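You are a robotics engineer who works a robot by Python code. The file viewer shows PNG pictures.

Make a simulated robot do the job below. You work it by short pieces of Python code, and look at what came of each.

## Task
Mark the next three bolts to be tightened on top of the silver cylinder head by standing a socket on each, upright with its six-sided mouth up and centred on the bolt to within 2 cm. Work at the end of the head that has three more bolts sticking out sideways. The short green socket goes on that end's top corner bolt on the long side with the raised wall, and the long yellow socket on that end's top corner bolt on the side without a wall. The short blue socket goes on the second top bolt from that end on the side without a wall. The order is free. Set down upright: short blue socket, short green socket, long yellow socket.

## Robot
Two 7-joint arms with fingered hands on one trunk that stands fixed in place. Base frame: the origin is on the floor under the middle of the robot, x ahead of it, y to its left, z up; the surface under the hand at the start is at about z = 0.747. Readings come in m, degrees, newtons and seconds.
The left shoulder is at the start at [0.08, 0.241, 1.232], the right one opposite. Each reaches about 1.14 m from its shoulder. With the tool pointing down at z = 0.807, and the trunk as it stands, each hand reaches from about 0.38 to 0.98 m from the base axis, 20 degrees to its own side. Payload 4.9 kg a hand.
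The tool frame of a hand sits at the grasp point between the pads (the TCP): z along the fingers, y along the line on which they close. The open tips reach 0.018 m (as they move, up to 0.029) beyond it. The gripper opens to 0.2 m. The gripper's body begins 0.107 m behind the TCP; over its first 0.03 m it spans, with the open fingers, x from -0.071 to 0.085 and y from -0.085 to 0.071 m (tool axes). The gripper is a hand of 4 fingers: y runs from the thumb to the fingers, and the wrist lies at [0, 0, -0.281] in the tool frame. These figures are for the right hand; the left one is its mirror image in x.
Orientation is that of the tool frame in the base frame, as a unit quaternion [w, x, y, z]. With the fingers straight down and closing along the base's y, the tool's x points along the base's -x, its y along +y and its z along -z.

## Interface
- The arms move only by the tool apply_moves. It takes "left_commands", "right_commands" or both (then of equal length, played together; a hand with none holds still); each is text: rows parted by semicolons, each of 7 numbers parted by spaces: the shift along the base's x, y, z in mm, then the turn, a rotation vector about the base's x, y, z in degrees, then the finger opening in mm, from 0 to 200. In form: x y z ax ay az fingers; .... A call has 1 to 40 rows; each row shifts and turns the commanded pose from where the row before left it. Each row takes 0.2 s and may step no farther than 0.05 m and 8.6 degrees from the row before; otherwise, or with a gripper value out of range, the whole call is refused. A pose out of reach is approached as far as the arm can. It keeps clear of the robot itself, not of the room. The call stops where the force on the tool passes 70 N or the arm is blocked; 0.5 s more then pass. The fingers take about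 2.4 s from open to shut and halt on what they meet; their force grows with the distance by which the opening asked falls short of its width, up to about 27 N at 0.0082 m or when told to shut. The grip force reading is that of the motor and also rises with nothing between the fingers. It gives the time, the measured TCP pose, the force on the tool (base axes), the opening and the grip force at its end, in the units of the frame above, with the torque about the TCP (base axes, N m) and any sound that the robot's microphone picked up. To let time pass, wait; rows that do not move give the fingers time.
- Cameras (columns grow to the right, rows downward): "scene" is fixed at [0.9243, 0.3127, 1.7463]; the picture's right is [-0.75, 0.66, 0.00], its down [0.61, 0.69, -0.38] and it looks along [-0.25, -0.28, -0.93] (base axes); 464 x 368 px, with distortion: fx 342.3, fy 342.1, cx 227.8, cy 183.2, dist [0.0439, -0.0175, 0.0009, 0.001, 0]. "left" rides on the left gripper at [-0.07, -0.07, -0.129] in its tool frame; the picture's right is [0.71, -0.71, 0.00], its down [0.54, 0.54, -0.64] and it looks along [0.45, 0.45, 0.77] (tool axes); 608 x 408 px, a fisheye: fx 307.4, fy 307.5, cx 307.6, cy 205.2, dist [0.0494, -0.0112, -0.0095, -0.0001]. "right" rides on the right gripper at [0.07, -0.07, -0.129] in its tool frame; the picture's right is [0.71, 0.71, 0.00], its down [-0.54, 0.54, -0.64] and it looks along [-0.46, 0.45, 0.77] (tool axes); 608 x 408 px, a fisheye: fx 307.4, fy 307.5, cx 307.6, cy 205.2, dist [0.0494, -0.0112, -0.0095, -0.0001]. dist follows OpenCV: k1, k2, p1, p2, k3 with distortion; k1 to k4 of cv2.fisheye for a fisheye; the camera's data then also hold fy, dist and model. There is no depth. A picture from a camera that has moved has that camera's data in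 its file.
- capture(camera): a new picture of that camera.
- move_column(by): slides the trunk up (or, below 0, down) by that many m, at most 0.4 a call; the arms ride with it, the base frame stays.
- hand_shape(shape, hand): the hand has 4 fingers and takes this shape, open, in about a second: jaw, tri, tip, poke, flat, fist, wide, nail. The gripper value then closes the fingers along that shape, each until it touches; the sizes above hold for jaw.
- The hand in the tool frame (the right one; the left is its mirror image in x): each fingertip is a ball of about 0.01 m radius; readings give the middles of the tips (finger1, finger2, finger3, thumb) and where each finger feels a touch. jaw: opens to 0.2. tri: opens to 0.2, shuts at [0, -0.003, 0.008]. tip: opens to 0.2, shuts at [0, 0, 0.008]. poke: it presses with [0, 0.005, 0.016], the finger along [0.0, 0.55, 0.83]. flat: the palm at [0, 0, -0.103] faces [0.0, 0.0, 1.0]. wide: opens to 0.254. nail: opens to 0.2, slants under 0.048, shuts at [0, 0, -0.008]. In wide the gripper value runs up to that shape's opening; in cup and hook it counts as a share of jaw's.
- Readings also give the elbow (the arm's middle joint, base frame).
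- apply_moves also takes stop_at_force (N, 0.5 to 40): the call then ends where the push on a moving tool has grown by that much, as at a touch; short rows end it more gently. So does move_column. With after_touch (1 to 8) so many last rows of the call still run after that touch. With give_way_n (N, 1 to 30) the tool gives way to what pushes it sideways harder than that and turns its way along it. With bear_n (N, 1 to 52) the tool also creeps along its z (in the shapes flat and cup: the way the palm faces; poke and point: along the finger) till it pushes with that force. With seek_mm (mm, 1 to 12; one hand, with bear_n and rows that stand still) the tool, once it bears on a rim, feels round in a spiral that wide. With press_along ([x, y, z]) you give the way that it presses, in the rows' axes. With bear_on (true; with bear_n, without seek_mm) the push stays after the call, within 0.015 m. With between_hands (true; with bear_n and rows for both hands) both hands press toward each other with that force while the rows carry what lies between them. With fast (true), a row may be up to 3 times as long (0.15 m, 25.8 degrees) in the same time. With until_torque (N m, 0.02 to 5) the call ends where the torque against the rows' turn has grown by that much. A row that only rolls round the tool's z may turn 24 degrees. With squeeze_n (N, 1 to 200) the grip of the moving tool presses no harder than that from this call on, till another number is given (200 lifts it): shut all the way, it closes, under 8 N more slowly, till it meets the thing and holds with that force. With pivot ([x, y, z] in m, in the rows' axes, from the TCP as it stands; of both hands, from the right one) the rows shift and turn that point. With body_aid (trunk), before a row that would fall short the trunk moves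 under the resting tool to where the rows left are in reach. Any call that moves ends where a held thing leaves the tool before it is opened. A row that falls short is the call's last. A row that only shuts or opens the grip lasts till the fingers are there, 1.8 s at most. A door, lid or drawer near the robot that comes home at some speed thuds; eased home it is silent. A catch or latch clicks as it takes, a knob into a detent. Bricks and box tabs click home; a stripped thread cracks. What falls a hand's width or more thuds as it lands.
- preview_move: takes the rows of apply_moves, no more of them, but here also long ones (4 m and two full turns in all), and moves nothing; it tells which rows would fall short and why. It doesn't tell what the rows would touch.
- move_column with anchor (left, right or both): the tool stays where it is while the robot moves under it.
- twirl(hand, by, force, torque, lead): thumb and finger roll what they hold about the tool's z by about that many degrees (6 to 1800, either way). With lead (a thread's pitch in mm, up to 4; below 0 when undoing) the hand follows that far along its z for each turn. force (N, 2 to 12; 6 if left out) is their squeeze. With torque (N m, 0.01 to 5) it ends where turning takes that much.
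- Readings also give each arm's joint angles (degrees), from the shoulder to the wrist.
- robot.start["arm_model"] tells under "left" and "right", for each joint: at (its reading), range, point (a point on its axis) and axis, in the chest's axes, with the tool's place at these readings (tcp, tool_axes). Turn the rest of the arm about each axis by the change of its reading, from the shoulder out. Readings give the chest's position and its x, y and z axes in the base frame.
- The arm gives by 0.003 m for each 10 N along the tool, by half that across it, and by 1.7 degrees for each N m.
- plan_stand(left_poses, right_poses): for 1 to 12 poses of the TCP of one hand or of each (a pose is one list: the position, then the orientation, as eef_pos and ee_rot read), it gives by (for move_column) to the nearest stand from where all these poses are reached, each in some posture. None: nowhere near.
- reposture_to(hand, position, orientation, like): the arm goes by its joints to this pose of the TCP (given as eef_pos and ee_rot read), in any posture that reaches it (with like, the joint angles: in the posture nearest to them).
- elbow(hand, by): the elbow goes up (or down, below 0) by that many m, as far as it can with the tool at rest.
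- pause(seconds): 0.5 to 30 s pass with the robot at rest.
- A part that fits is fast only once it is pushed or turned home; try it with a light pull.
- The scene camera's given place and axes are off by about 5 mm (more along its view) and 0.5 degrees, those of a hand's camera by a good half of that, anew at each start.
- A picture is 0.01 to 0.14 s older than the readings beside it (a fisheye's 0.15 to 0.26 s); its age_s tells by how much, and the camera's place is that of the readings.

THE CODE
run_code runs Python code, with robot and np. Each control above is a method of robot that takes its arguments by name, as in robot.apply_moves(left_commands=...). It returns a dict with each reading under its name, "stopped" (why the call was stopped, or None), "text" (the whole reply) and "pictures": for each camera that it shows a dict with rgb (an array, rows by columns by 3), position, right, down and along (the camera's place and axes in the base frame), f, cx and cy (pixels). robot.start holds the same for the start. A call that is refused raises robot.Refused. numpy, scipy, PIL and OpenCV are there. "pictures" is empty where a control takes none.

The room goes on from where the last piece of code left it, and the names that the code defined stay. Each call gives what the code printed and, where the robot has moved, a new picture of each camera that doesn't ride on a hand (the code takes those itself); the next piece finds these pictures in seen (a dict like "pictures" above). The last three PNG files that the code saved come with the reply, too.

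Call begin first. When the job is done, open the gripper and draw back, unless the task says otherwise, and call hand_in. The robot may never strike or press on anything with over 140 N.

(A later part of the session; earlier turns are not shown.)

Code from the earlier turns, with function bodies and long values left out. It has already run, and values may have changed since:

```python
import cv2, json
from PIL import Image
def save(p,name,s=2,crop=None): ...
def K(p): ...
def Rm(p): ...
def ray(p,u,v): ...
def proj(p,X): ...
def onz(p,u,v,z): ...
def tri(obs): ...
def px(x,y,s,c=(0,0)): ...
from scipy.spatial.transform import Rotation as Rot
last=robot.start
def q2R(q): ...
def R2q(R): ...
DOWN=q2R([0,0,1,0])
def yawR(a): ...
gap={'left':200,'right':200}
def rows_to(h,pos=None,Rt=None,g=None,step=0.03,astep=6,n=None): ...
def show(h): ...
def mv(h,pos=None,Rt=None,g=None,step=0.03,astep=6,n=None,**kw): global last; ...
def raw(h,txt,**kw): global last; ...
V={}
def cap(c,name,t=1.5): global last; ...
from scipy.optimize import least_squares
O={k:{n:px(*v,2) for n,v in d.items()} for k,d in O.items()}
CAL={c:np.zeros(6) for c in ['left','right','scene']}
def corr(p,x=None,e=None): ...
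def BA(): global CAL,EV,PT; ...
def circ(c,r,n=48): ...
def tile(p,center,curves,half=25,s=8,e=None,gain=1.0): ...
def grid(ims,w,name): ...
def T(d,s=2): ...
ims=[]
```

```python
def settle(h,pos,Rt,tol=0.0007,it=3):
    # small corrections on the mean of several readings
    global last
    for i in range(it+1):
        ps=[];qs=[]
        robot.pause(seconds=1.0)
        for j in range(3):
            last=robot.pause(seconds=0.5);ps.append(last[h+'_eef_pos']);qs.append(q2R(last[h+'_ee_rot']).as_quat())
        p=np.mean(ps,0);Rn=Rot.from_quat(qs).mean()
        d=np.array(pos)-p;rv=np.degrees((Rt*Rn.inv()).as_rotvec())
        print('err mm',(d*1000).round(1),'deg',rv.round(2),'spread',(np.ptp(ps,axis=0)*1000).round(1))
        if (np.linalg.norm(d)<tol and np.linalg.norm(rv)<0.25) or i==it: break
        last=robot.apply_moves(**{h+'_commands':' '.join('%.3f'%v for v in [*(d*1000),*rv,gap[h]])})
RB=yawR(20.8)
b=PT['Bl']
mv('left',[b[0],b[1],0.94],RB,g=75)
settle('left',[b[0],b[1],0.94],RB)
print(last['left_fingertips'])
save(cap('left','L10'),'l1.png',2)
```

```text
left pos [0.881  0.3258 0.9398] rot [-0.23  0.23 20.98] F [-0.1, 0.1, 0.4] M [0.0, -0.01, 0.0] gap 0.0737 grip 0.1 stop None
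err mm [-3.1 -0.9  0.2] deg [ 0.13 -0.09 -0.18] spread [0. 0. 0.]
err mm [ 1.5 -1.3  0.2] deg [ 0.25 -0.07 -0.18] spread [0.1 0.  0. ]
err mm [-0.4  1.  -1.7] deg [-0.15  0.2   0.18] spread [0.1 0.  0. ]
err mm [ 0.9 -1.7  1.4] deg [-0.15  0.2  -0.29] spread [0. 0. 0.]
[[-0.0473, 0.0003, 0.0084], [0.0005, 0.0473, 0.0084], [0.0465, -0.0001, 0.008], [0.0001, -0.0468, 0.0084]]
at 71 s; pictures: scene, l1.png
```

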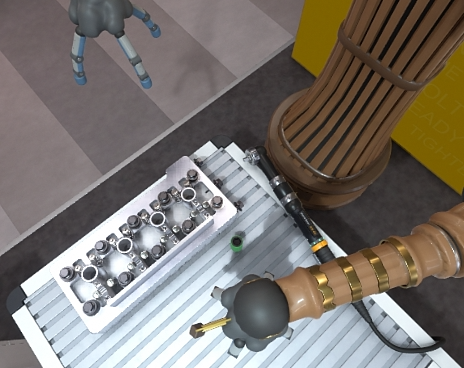

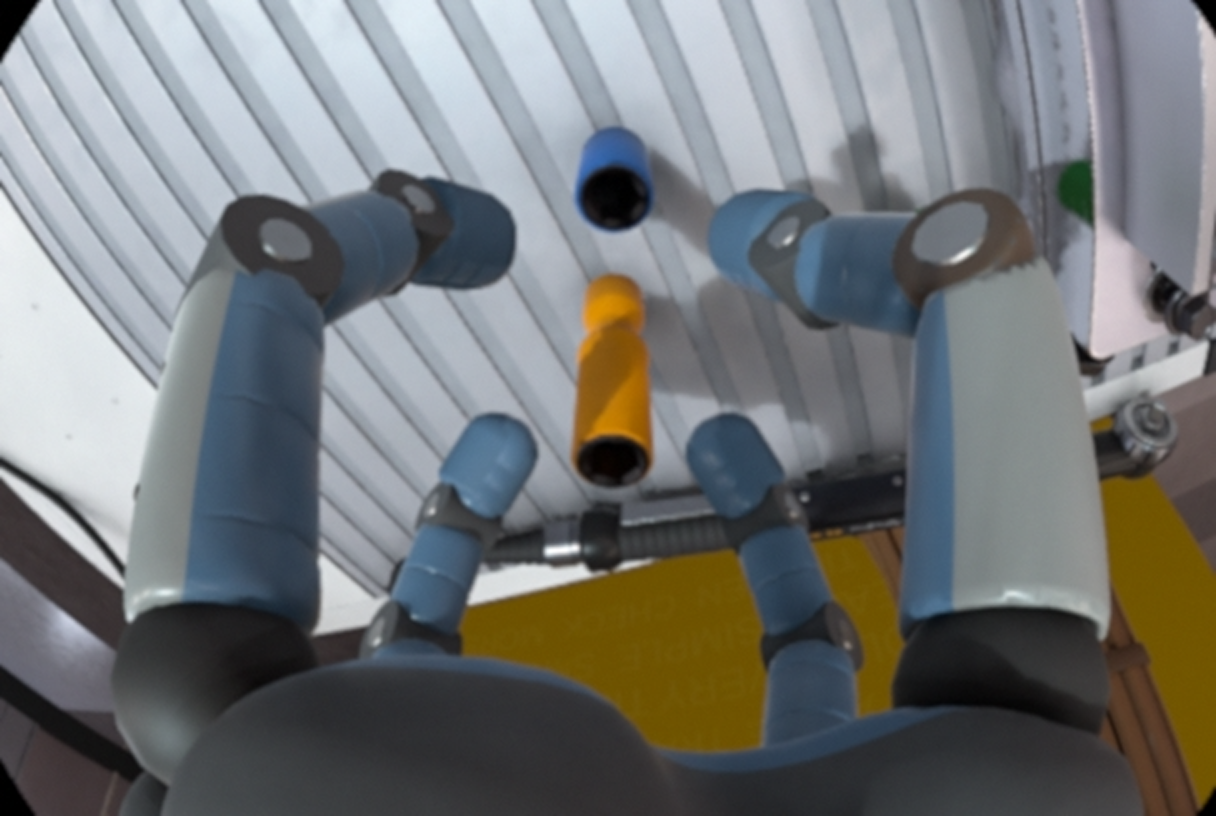

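```python
s40,c40=np.sin(np.radians(40)),np.cos(np.radians(40));q_=np.sqrt(.5)
CT=np.array([[q_,-q_,0],[c40*q_,c40*q_,-s40],[s40*q_,s40*q_,c40]]).T
Ls=[k for k in V if k[0]=='L']
def toolR(p): return Rot.from_matrix(Rm(p)@CT.T)
offs=np.array([toolR(V[k]).inv().apply(V[k]['position']-V[k]['tcp']) for k in Ls])
print(offs*1000,offs.mean(0),offs.std(0))
print([np.degrees((toolR(V[k])*V[k]['Rt'].inv()).as_rotvec()).round(2) for k in Ls])
OFF=np.array([-0.07,-0.07,-0.129])
def ctcp(p): R=toolR(p);return p['position']-R.apply(OFF),np.degrees((R*DOWN.inv()).as_rotvec()).round(2)
print(ctcp(V['L10']),V['L10']['tcp'])
raw('left',';'.join(['0 0 -20 0 0 0 75']*4),stop_at_force=5)
p=cap('left','L11');print(ctcp(p),p['tcp'])
grid([tile(p,PT['Bl'],[circ(PT['Bl'],0.0165),circ(np.r_[PT['Bl'][:2],0.747],0.0155)],110,4)],1,'g.png')
```

```text
[[ -69.2258  -71.325  -128.4998]
 [ -69.8867  -69.7177 -127.834 ]
 [ -67.9795  -69.248  -128.4585]
 [ -68.2863  -69.532  -127.7064]
 [ -69.1735  -69.0744 -130.188 ]
 [ -69.8582  -70.4651 -128.9504]
 [ -69.0126  -71.121  -128.6962]
 [ -70.0391  -68.5691 -128.7083]
 [ -70.9458  -71.2986 -130.0188]
 [ -70.0198  -70.4113 -130.0717]] [-0.0694 -0.0701 -0.1289] [0.0008 0.0009 0.0009]
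[array([0.1 , 0.03, 0.04]), array([ 0.01, -0.03,  0.15]), array([0.11, 0.  , 0.07]), array([-0.05,  0.03, -0.05]), array([-0.05,  0.09, -0.03]), array([-0.02,  0.02, -0.03]), array([-0.06, -0.14, -0.06]), array([-0.04, -0.1 , -0.09]), array([ 0.04, -0.11, -0.03]), array([-0.03,  0.13, -0.14])]
(array([0.8772, 0.3261, 0.9397]), array([ 0.11, -0.1 , 20.95])) [0.877  0.3265 0.9386]
left pos [0.8772 0.3256 0.8587] rot [ 0.12 -0.23 21.09] F [0.4, 1.7, 0.5] M [0.02, 0.04, -0.01] gap 0.0744 grip 0.1 stop None
(array([0.8757, 0.3259, 0.859 ]), array([ 0.14, -0.16, 20.9 ])) [0.8772 0.3255 0.8588]
at 76 s; pictures: scene, g.png
```

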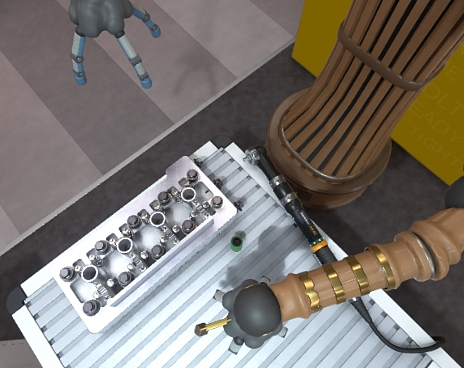

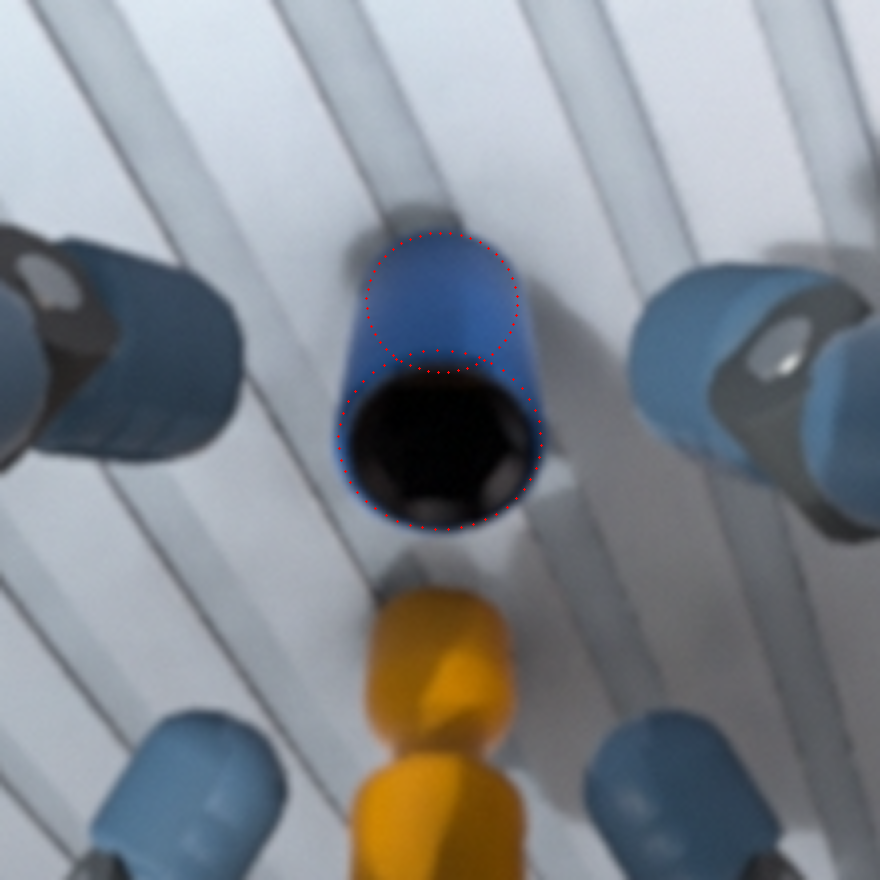

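```python
def pose(t=1.0):
    p=cap('left','cur',t);R=toolR(p);return p['position']-R.apply(OFF),R
def go(pos,Rt,g=None,step=0.02,t=1.0,**kw):
    global last
    p0,R0=pose(0.5)
    if g is not None: gap['left']=g
    d=np.array(pos)-p0;rv=np.degrees((Rt*R0.inv()).as_rotvec())
    n=int(min(40,max(1,np.ceil(np.linalg.norm(d)/step),np.ceil(np.linalg.norm(rv)/5))))
    last=robot.apply_moves(left_commands=';'.join([' '.join('%.3f'%v for v in [*(d*1000/n),*(rv/n),gap['left']])]*n),**kw)
    st=last['stopped']
    p1,R1=pose(t)
    print('at',p1,'err',((np.array(pos)-p1)*1000).round(1),np.degrees((Rt*R1.inv()).as_rotvec()).round(2),'F',last['left_ft_force'],'gap',last['left_finger_gap'],'stop',st)
    return p1
go([b[0],b[1],0.83],RB,g=60,stop_at_force=5)
go([b[0],b[1],0.798],RB,stop_at_force=5)
p=V['cur']
grid([tile(p,PT['Bl'],[circ(PT['Bl'],0.0165),circ(np.r_[PT['Bl'][:2],0.747],0.0155)],140,3)],1,'g.png')
print(last['text'])
```

```text
at [0.8798 0.3245 0.8306] err [-1.9  0.2 -0.6] [ 0.12 -0.29  0.21] F [0.9, 0.7, 0.1] gap 0.0611 stop None
at [0.8768 0.3241 0.796 ] err [1.1 0.7 2. ] [-0.3  -0.04 -0.28] F [-0.6, 0.1, -0.9] gap 0.0611 stop None
clock: 82.7
left_eef_pos: [0.8776, 0.3243, 0.7957]
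left_ee_rot: [0.0, -0.183, 0.983, 0.003]
left_ft_force: [-0.6, 0.1, -0.9]
left_mean force: [0.08, 0.08, 0.11]
left_moment: [-0.03, -0.01, -0.02]
left_finger_gap: 0.0611
left_grip_force: 0.1
left_shape: jaw
left_fingertips: [[-0.0398, 0.0, 0.0078], [-0.0002, 0.0378, 0.008], [0.0386, 0.0, 0.0086], [0.0004, -0.04, 0.0084]]
left_joint angles: [31.0, 82.8, -99.0, 52.1, -90.6, 78.3, -47.2]
left_elbow: [0.4803, 0.4343, 1.1667]
right_eef_pos: [0.7211, -0.3329, 1.0778]
right_ee_rot: [-0.003, 0.001, 1.0, 0.0]
right_ft_force: [0.1, -0.3, 0.0]
right_mean force: [-0.15, -0.15, -0.25]
right_moment: [0.0, 0.0, 0.0]
right_finger_gap: 0.2
right_grip_force: 0.0
right_shape: jaw
right_fingertips: [[0.1094, 0.0001, 0.0077], [0.0003, 0.1088, 0.0072], [-0.1095, 0.0, 0.0078], [-0.0001, -0.11, 0.0082]]
right_joint angles: [52.4, 96.0, -78.9, 92.4, 96.5, -100.8, -48.7]
right_elbow: [0.3838, -0.5676, 1.2825]
trunk travel left (down, up): [-0.249, 0.591]
chest position: [0.0071, 0.0, 1.2274]
chest axes: [[1.0, 0.0, -0.0057], [0.0, 1.0, 0.0004], [0.0057, -0.0004, 1.0]]
at 83 s; pictures: scene, g.png
```

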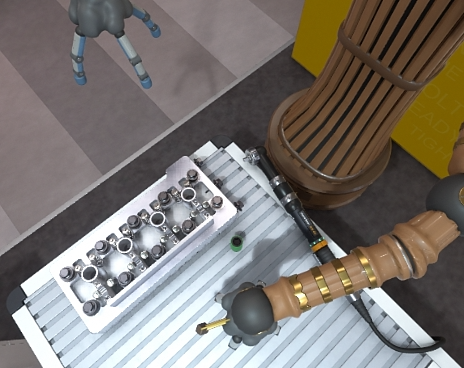

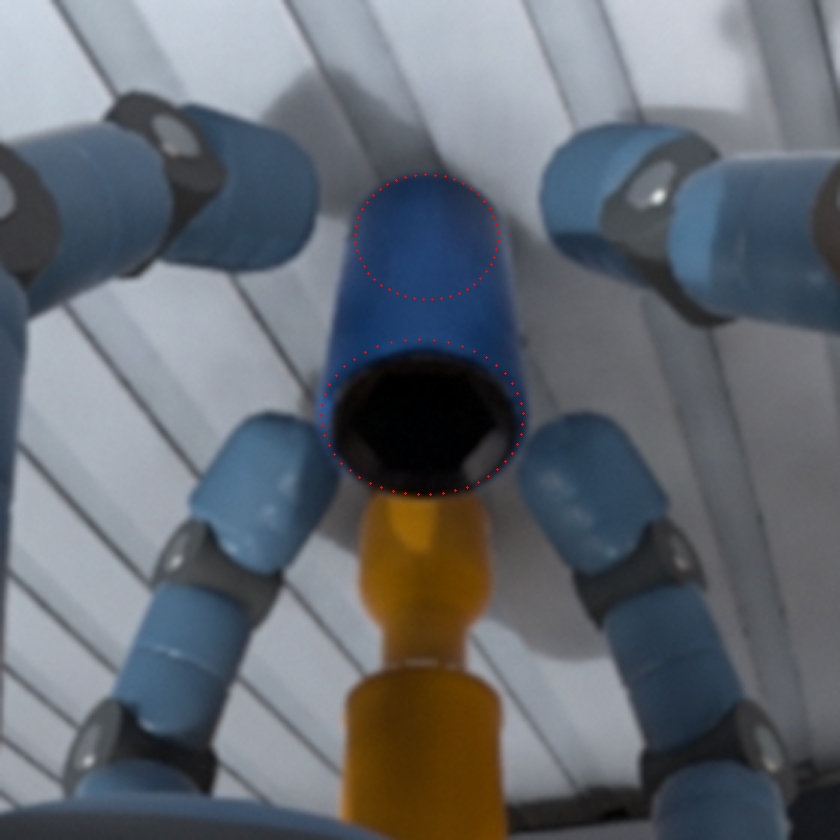

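```python
go([b[0],b[1],0.797],RB)
raw('left','0 0 0 0 0 0 44;0 0 0 0 0 0 44')
raw('left',';'.join('0 0 0 0 0 0 %d'%g for g in [41,38,36,34,32,30,28,24,0]),squeeze_n=12)
gap['left']=0
gp,gR=pose()
print(gp,last['text'][:700])
p=V['cur'];V['gB']=p
grid([tile(p,PT['Bl'],[circ(PT['Bl'],0.0165),circ(np.r_[PT['Bl'][:2],0.747],0.0155)],90,5)],1,'g.png')
```

```text
at [0.8777 0.3255 0.7972] err [ 0.2 -0.7 -0.2] [ 0.39 -0.14  0.29] F [0.4, 0.8, -0.6] gap 0.0611 stop None
left pos [0.8786 0.3242 0.7971] rot [-0.46  0.12 20.62] F [-0.3, -0.2, -0.7] M [-0.01, 0.02, 0.0] gap 0.042 grip 0.0 stop None
left pos [0.8792 0.3249 0.7982] rot [-0.46  0.12 20.62] F [-0.2, -1.1, 0.9] M [-0.02, -0.02, -0.04] gap 0.0397 grip 11.9 stop None
[0.8777 0.3255 0.7967] clock: 89.6
left_eef_pos: [0.8792, 0.3249, 0.7982]
left_ee_rot: [-0.001, -0.179, 0.984, -0.004]
left_ft_force: [0.2, 0.6, -0.5]
left_mean force: [0.14, -0.34, -0.01]
left_moment: [0.01, 0.02, -0.01]
left_finger_gap: 0.0394
left_grip_force: 12.0
left_shape: jaw
left_fingertips: [[-0.0247, -0.0011, 0.0056], [-0.0006, 0.024, 0.0061], [0.0237, -0.0006, 0.0059], [0.0002, -0.025, 0.0065]]
left_touch: [[-0.0175, 0.0004, 0.0059], [0.0006, 0.0165, 0.0051], [0.0184, -0.0016, 0.0064], [0.0011, -0.0179, 0.0051]]
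left_joint angles: [31.1, 82.7, -98.7, 51.7, -90.2, 78.3, -48.3]
left_elbow: [0.4804, 0.4344, 1.1644]
right_eef_pos: [0.7211, -0.3329, 1.0778]
right_ee_rot: [-0.003, 0.001, 1.0, 0.0]
right_ft_fo
at 90 s; pictures: scene, g.png
```

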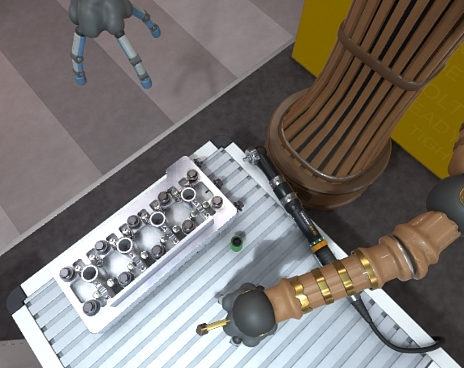

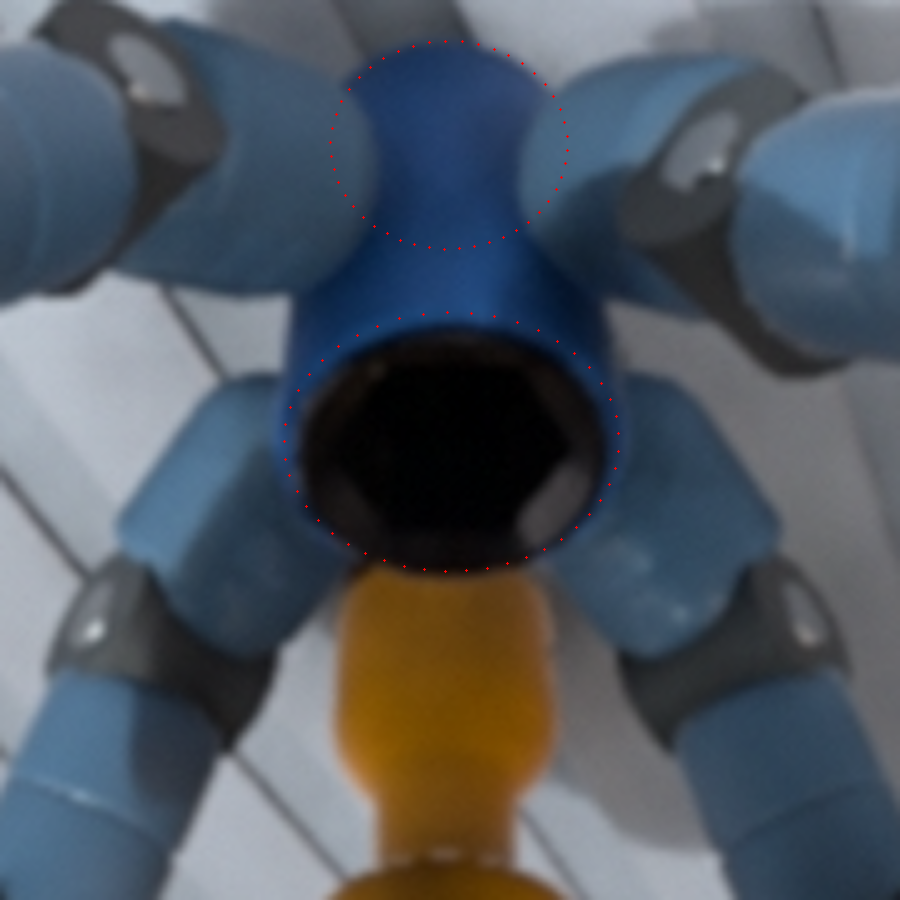

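```python
def hold(n):
    global topT,botT,RG
    topT=gR.inv().apply(PT[n]-gp);botT=gR.inv().apply(np.r_[PT[n][:2],0.747]-gp);RG=gR
    print(topT,botT)
hold('Bl')
def held(extra=[],half=90,s=5,rt=0.0165,rb=0.0155):
    p=V['cur'];R=toolR(p);t=p['position']-R.apply(OFF)
    ax=RG.inv()
    c1=t+R.apply(topT+ax.apply(circ([0,0,0],rt)));c2=t+R.apply(botT+ax.apply(circ([0,0,0],rb)))
    return tile(p,t+R.apply(topT*0.6+botT*0.4),[c1,c2]+extra,half,s,None,1.3)
raw('left',';'.join(['0 0 5 0 0 0 0']*4+['0 0 10 0 0 0 0']*3))
pose();a=held();print(last['left_mean force'],last['left_touch'])
raw('left',';'.join(['0 0 15 0 0 0 0']*9))
pose();grid([a,held()],2,'g.png');print(last['left_mean force'],last['left_touch'])
```

```text
[ 0.0001 -0.0008 -0.0122] [-0.0002 -0.0005  0.0497]
left pos [0.8797 0.3273 0.8481] rot [-0.46  0.12 20.62] F [-0.6, -0.3, -1.8] M [-0.05, 0.01, -0.03] gap 0.0394 grip 11.9 stop None
[0.21, 0.04, -1.7] [[-0.0178, -0.0001, 0.0054], [0.0005, 0.0175, 0.0056], [0.0176, -0.0012, 0.0058], [0.001, -0.0176, 0.005]]
left pos [0.878  0.3244 0.9838] rot [-0.35  0.12 20.62] F [-0.7, -0.2, -1.3] M [0.02, 0.01, -0.02] gap 0.0394 grip 12.4 stop None
[-0.2, -0.18, -1.89] [[-0.0169, 0.0014, 0.0058], [0.0, 0.0166, 0.0052], [0.018, -0.0004, 0.0062], [0.0005, -0.0174, 0.0053]]
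at 96 s; pictures: scene, g.png
```

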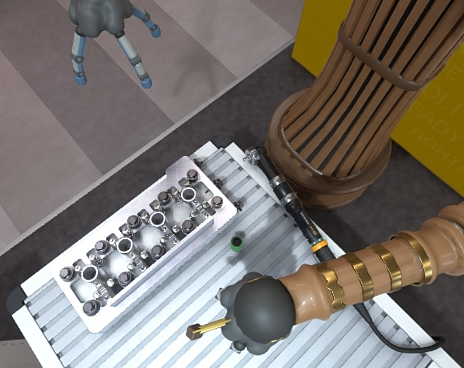

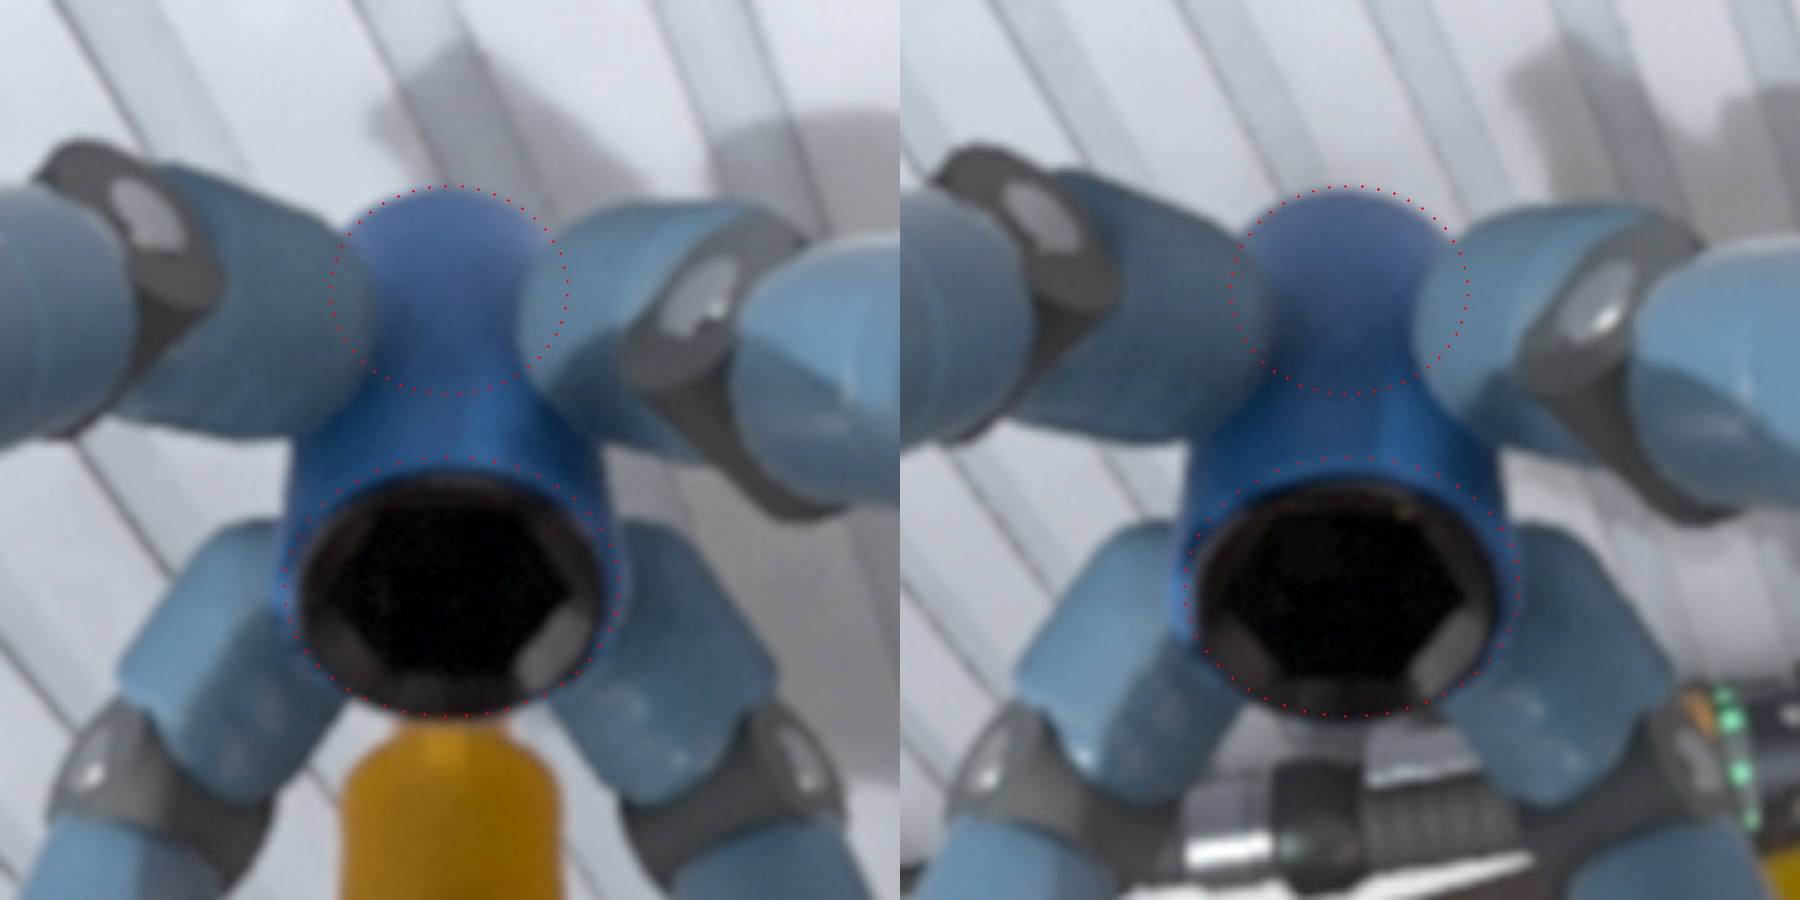

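```python
CTR=np.array([[q_,q_,0],[-c40*q_,c40*q_,-s40],[-s40*q_,s40*q_,c40]]).T
OFFR=np.array([0.07,-0.07,-0.129])
def lookR(cam,tgt):
    a=np.array(tgt)-cam;a/=np.linalg.norm(a);d=np.array([0,0,1.])-a*a[2];d/=np.linalg.norm(d);r=np.cross(d,a)
    R=Rot.from_matrix(np.array([r,d,a]).T@CTR.T);return np.array(cam)-R.apply(OFFR),R
pr,Rr=lookR(np.array([0.74,-0.46,0.97]),[0.80,-0.03,0.89])
print(pr,Rr.apply([0,0,1]))
print(robot.preview_move(right_commands=rows_to('right',pr,Rr))['text'])
RP=Rot.from_euler('z',-20.5,degrees=True)*RG
def tgt(n,h,R,z=0.868): return np.r_[PT[n][:2],z+h]-R.apply(botT)
print(tgt('C',0.06,RP))
print(robot.preview_move(left_commands=rows_to('left',tgt('C',0.065,RP),RP))['text'])
```

```text
[ 0.7619 -0.303   0.9336] [ 0.088   0.6308 -0.771 ]
every row is in reach
right fingertips at the last pose, as now bent (base frame): [[0.677, -0.344, 0.881], [0.693, -0.226, 0.979], [0.845, -0.247, 0.979], [0.83, -0.366, 0.88]]
[ 0.8493 -0.0493  0.9777]
every row is in reach
left fingertips at the last pose, as now bent (base frame): [[0.875, -0.048, 0.976], [0.85, -0.023, 0.976], [0.825, -0.048, 0.976], [0.85, -0.073, 0.976]]
at 96 s; pictures: scene
```

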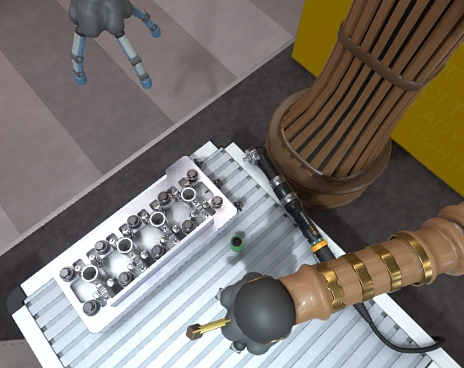

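```python
mv('right',pr,Rr)
go(tgt('C',0.065,RP),RP,step=0.02)
go(tgt('C',0.025,RP),RP,step=0.01,stop_at_force=4)
def side(name='r.png',c=(0.80,-0.02,0.91),half=90,s=6):
    p=robot.capture(camera='right')['pictures']['right'];p['cam']='right';V['side']=p
    return tile(p,c,[circ(PT[n],0.0095,16) for n in 'ABC'],half,s,None,1.0)
Image.fromarray(held([circ(PT['C'],0.0095),PT['C']],110,4)).save('g.png')
Image.fromarray(side()).save('r.png')
```

```text
right pos [ 0.7623 -0.3011  0.9374] rot [ 35.91 -17.95  35.79] F [-0.5, -0.3, 0.0] M [0.01, 0.01, 0.01] gap 0.2 grip 0.1 stop None
at [ 0.8513 -0.0509  0.9799] err [-2.   1.6  2.8] [-0.01  0.17 -0.28] F [-0.7, 0.3, -1.6] gap 0.0393 stop None
at [ 0.8468 -0.0471  0.9444] err [ 2.6 -2.2 -1.7] [-0.13  0.05  0.31] F [-1.0, 0.5, -2.0] gap 0.0394 stop None
at 109 s; pictures: scene, g.png, r.png
```

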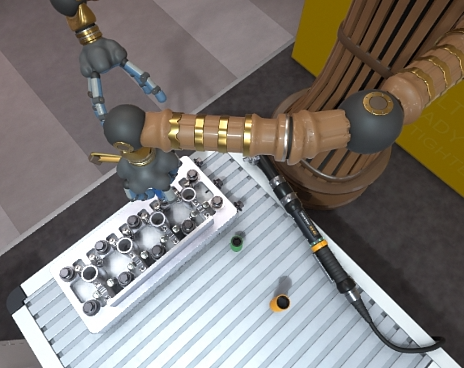

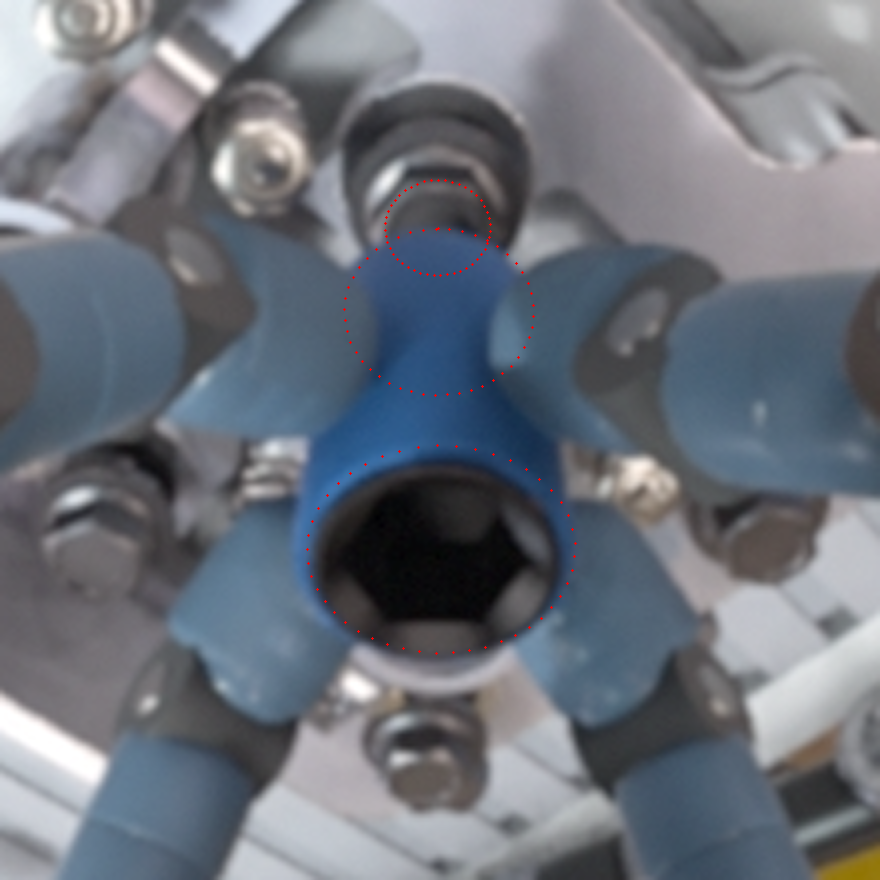

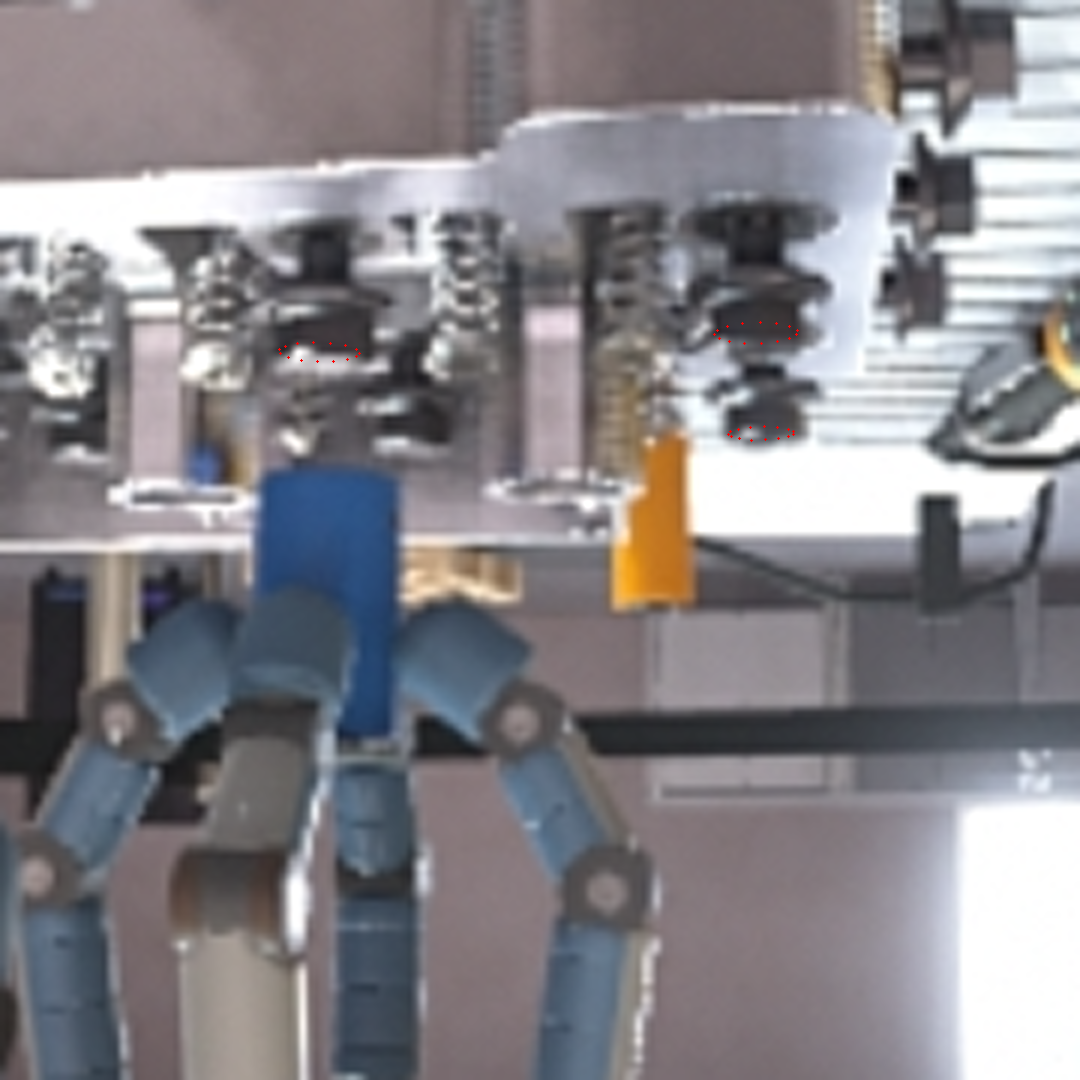

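```python
def side(c=(0.80,-0.02,0.91),half=90,s=6):
    p=robot.capture(camera='right')['pictures']['right'];p['cam']='right';V['side']=p
    return tile(p,c,[circ(PT[n],0.0095,16) for n in 'ABC'],half,s,None,1.0)[::-1,::-1].copy()
def nudge(d,rv=(0,0,0),n=1,**kw):
    global last
    last=robot.apply_moves(left_commands=';'.join([' '.join('%.3f'%v for v in [*(np.array(d)*1000/n),*(np.array(rv)/n),gap['left']])]*n),**kw)
    return last['stopped']
def fine(pos,Rt,tol=0.0005,it=6,k=0.55,dz=0):
    for i in range(it+1):
        p,R=pose(1.0);d=np.array(pos)-p;rv=np.degrees((Rt*R.inv()).as_rotvec())
        print('err',(d*1000).round(1),rv.round(2),'F',last['left_mean force'])
        if (np.linalg.norm(d[:2])<tol and abs(d[2])<0.001 and np.linalg.norm(rv[:2])<0.25) or i==it: break
        st=nudge(d*k,rv*k,n=2)
        if st: print(st);break
nudge([0.0013,-0.0011,-0.018],n=4,stop_at_force=4)
fine(tgt('C',0.006,RP),RP)
Image.fromarray(held([circ(PT['C'],0.0095),PT['C']],110,4)).save('g.png')
Image.fromarray(side(PT['C']+[0,0,0.02],50,9)).save('r.png')
```

```text
err [ 1.   0.3 -3.4] [-0.16  0.05  0.31] F [-0.28, 0.22, -1.85]
err [ 0.  -0.8 -1.7] [-0.22  0.11  0.34] F [0.19, 0.08, -1.95]
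err [ 0.3 -0.7  0.1] [-0.26  0.03 -0.23] F [0.32, 0.11, -2.01]
err [ 0.4 -0.7  0.1] [-0.26  0.03 -0.23] F [-0.31, -0.27, -2.12]
err [-1.8 -0.3 -0. ] [ 0.47 -0.07 -0.17] F [0.13, 0.26, -2.02]
err [ 0.6  0.9 -0.9] [ 0.35 -0.13  0.27] F [-0.07, -0.25, -1.89]
err [ 0.2 -0.5 -1.5] [-0.08  0.24  0.33] F [-0.38, 0.28, -1.86]
at 120 s; pictures: scene, g.png, r.png
```

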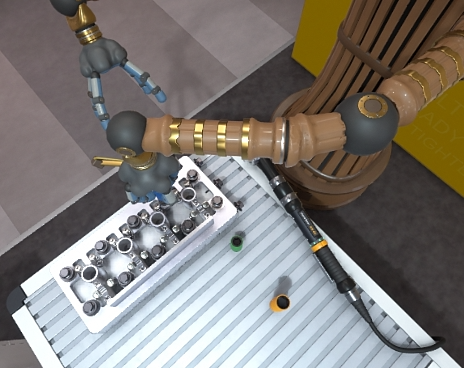

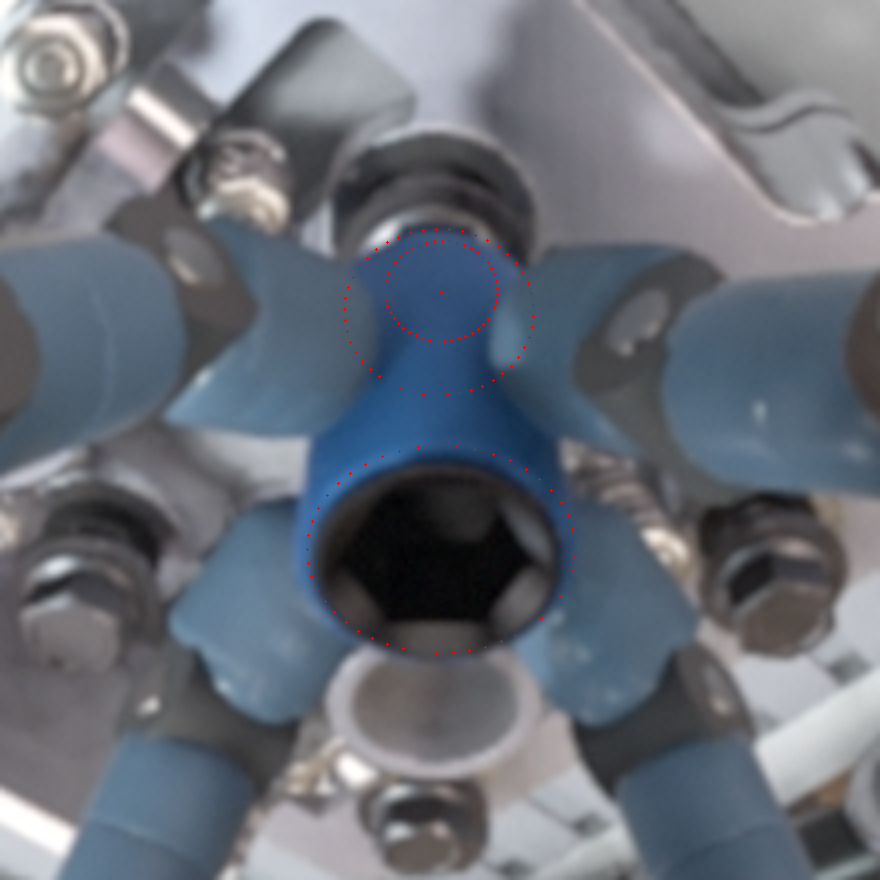

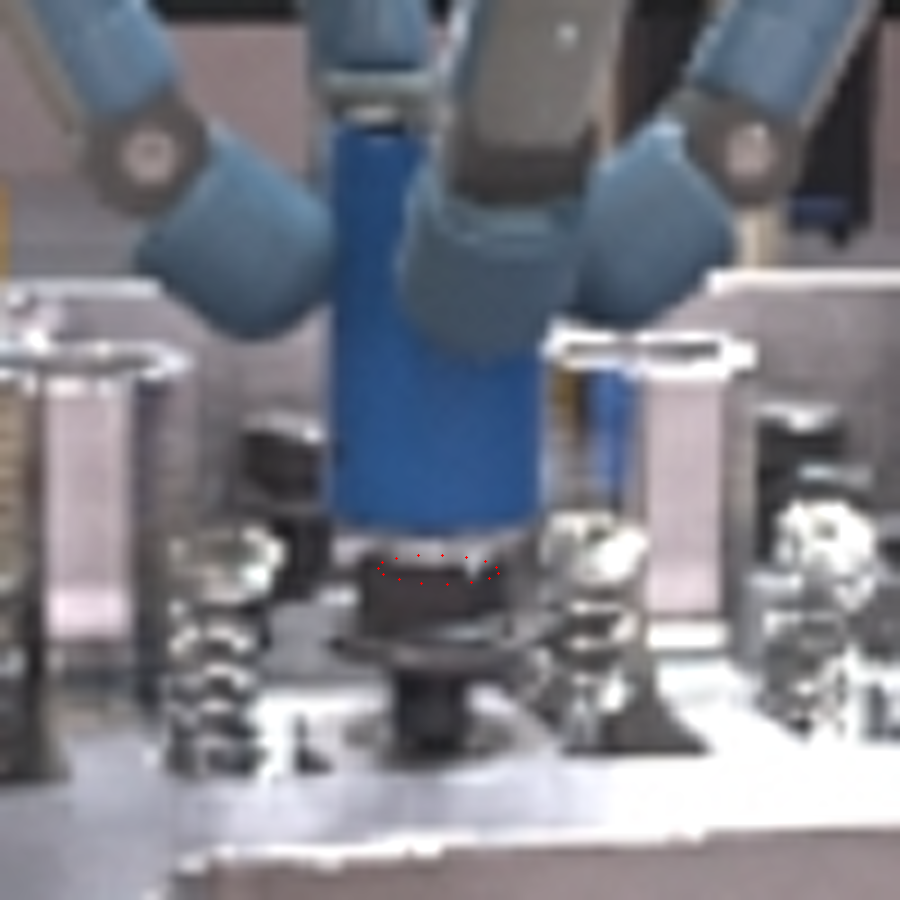

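```python
def state(n):
    p,R=pose(1.0);bt=p+R.apply(botT);ax=R.apply(topT-botT);ax/=np.linalg.norm(ax)
    print('bottom-bolt mm',((bt-PT[n])*1000).round(1),'z',bt[2].round(4),'tilt',np.degrees(ax[:2]).round(2),'F',last['left_mean force'],'M',last['left_moment'],'gap',last['left_finger_gap'],last['left_grip_force'])
print(nudge([0,0,-0.011],n=16,stop_at_force=2.5))
state('C')
Image.fromarray(held([circ(PT['C'],0.0095),PT['C']],110,4)).save('g.png')
Image.fromarray(side(PT['C']+[0,0,0.02],50,9)).save('r.png')
```

```text
stopped in row 10 (left hand): the force on the tool changed by as much as was asked; the commanded pose now lies on the row's line, as far along as the tool got
bottom-bolt mm [-1.3  0.7 -0.9] z 0.8672 tilt [-0.09 -0.03] F [-0.05, -0.05, -0.14] M [-0.01, -0.01, -0.01] gap 0.039 12.0
at 124 s; pictures: scene, g.png, r.png
```

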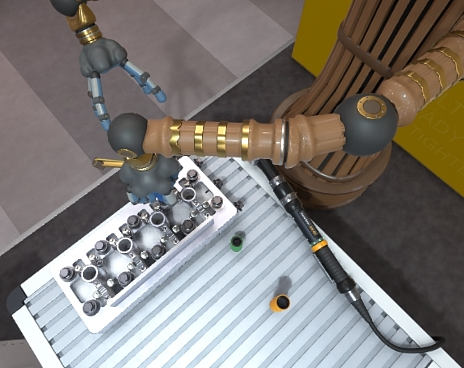

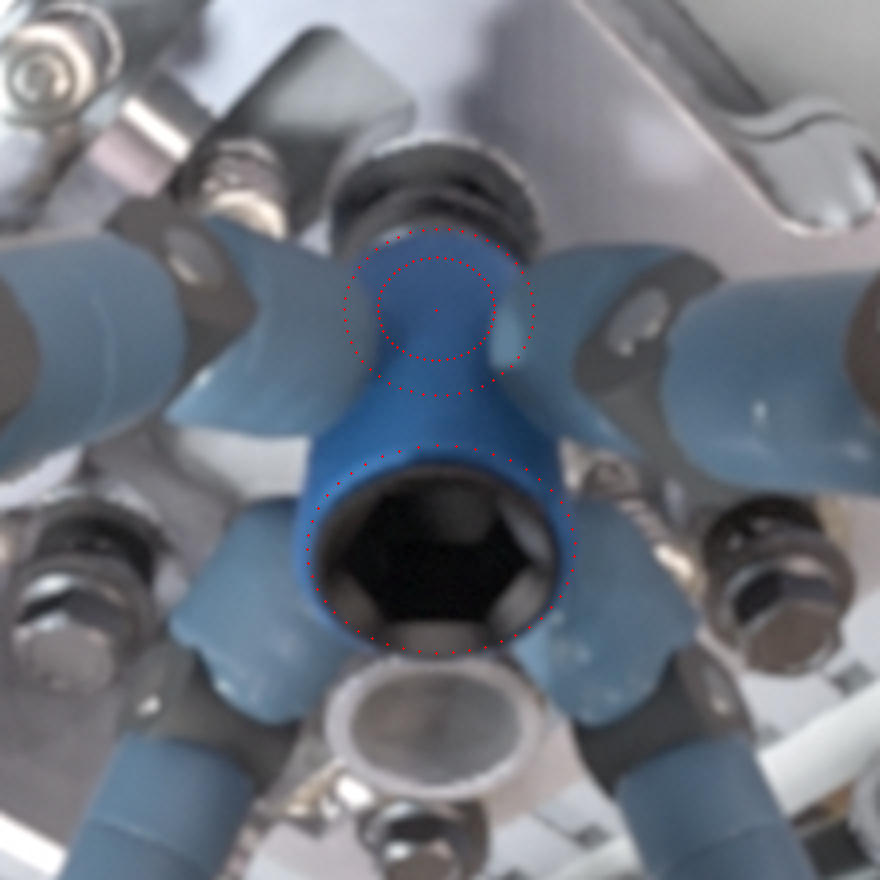

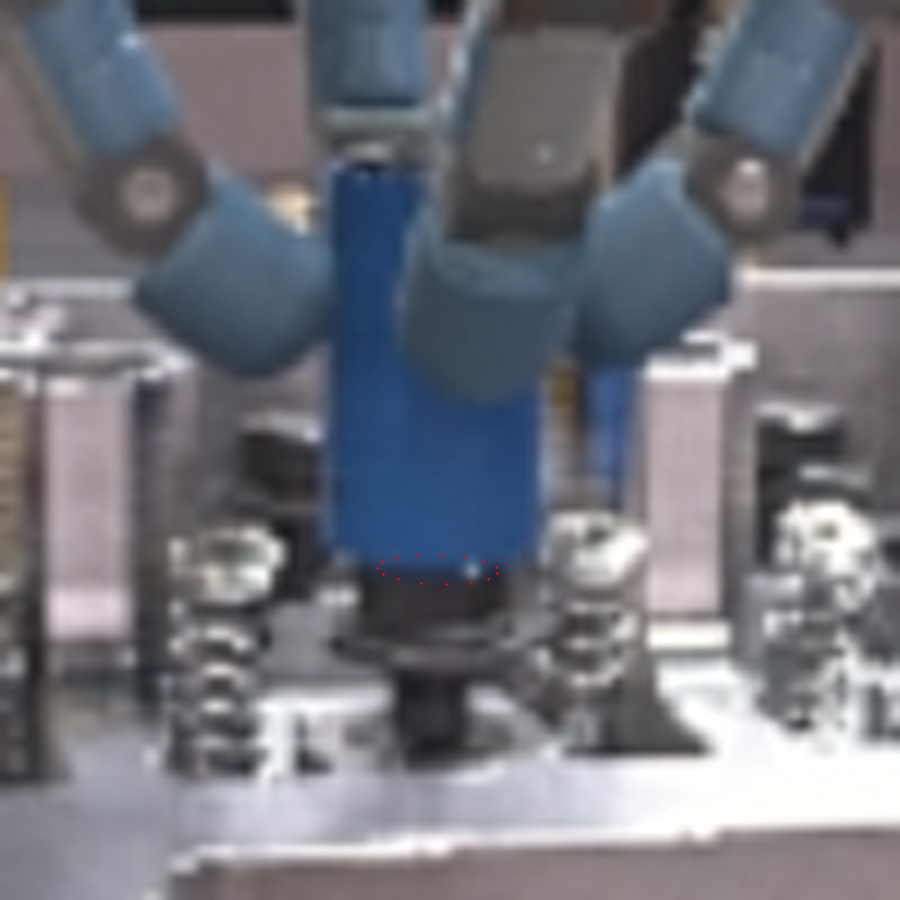

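```python
raw('left','0 0 0 0 0 0 0;0 0 0 0 0 0 0;0 0 0 0 0 0 0',squeeze_n=5)
state('C')
raw('left',';'.join('0 0 0 0 0 0 %g'%g for g in [28,31.5,35,38.5,42,46,50,55,60]))
gap['left']=60
state('C');print(last.get('left_touch'))
Image.fromarray(held([circ(PT['C'],0.0095),PT['C']],110,4)).save('g.png')
Image.fromarray(side(PT['C']+[0,0,0.02],50,9)).save('r.png')
```

```text
left pos [ 0.8489 -0.0482  0.919 ] rot [-0.23  0.   -0.23] F [-0.2, -0.1, 0.6] M [0.02, 0.04, 0.0] gap 0.0401 grip 5.0 stop None
bottom-bolt mm [-1.2  1.2  1.4] z 0.8695 tilt [-0.09 -0.08] F [-0.31, 0.29, 0.42] M [0.03, -0.01, -0.01] gap 0.0391 5.6
left pos [ 0.849  -0.0481  0.9187] rot [-0.23  0.   -0.23] F [0.1, 0.0, 0.6] M [0.03, -0.02, 0.02] gap 0.0581 grip 0.0 stop None
bottom-bolt mm [-1.   1.4  0.9] z 0.869 tilt [-0.1  -0.11] F [0.24, -0.04, 0.13] M [0.01, 0.03, 0.01] gap 0.058 0.0
None
at 130 s; pictures: scene, g.png, r.png
```

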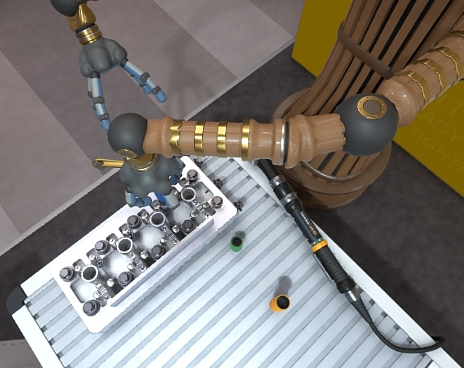

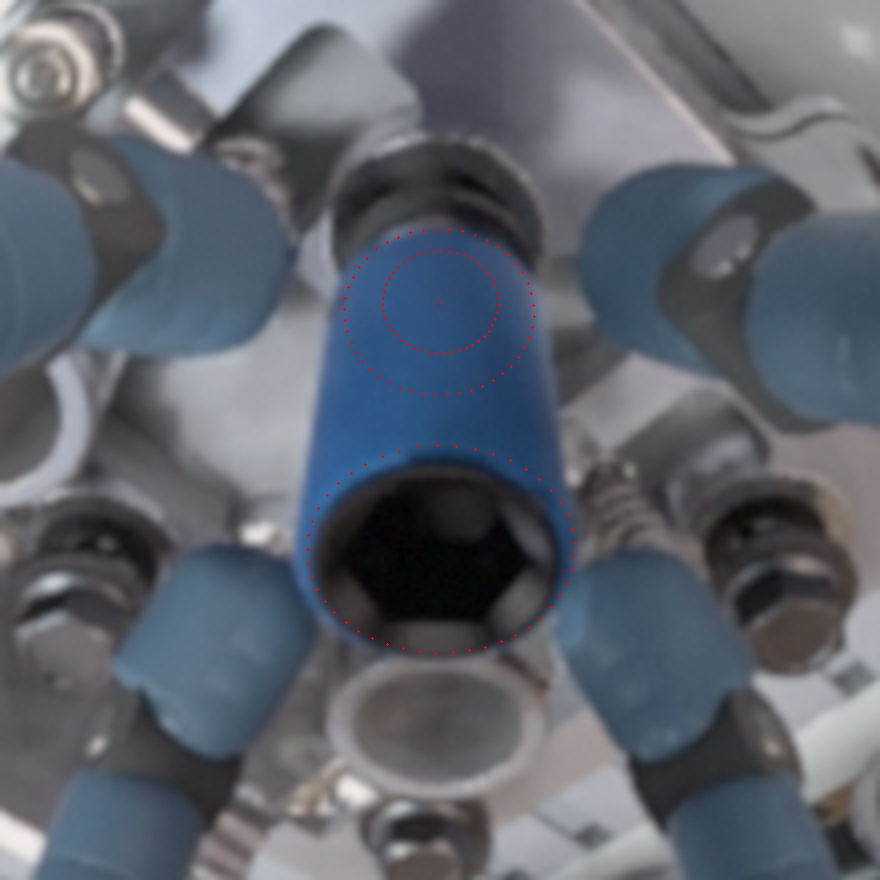

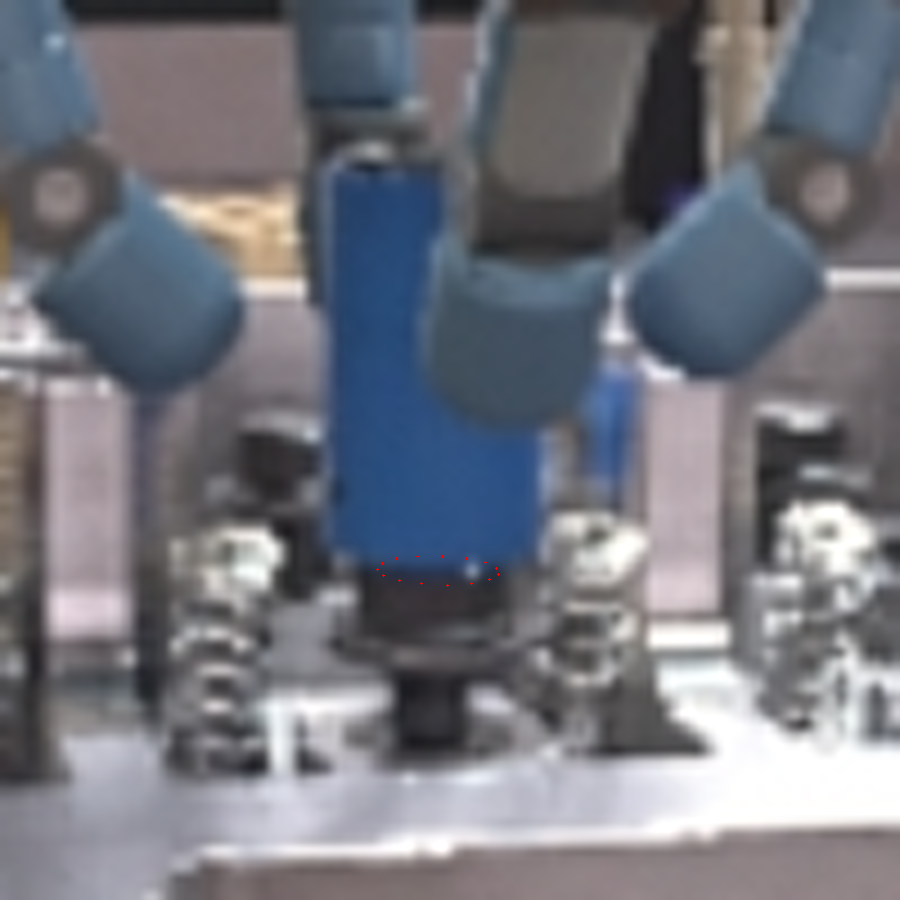

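```python
raw('left','0 0 2 0 0 0 65;0 0 4 0 0 0 70;'+';'.join(['0 0 10 0 0 0 70']*9));gap['left']=70
def pose(t=1.0):
    p=cap('left','cur',t);R=Rot.from_quat([toolR(p).as_quat(),p['Rt'].as_quat()]).mean([3,1])
    return (p['position']-R.apply(OFF)+p['tcp'])/2,R
pose();V['L12']=V['cur']
g=PT['G'];RGr=yawR(45)
go([g[0],g[1],1.0],RGr,g=55)
go([g[0],g[1],0.93],RGr)
V['L13']=V['cur']
save(V['L13'],'l1.png',2)
def line(a,b,n=40): return np.linspace(a,b,n)
cv=[line([0.79,0.095,0.891],[0.95,0.095,0.891],30),line([0.79,0.105,0.891],[0.95,0.105,0.891],15)]
grid([tile(V[k],[0.80,0.10,0.88],cv,70,4,EV.get(k),1.0) for k in ['L4','L13','L8','R3','R4','S0']],3,'g.png')
Image.fromarray(side()).save('r.png')
```

```text
left pos [ 0.8487 -0.0491  1.0136] rot [-0.23  0.   -0.23] F [0.7, -0.4, 0.6] M [-0.01, 0.01, 0.02] gap 0.0688 grip 0.1 stop None
at [0.7716 0.1697 1.0018] err [ 1.  -1.1 -1.8] [-0.08 -0.16 -0.02] F [0.2, 0.0, 0.1] gap 0.0543 stop None
at [0.7724 0.1678 0.9285] err [0.2 0.8 1.5] [-0.03 -0.11 -0.09] F [-0.2, -0.8, 0.4] gap 0.0543 stop None
at 141 s; pictures: scene, l1.png, g.png, r.png
```

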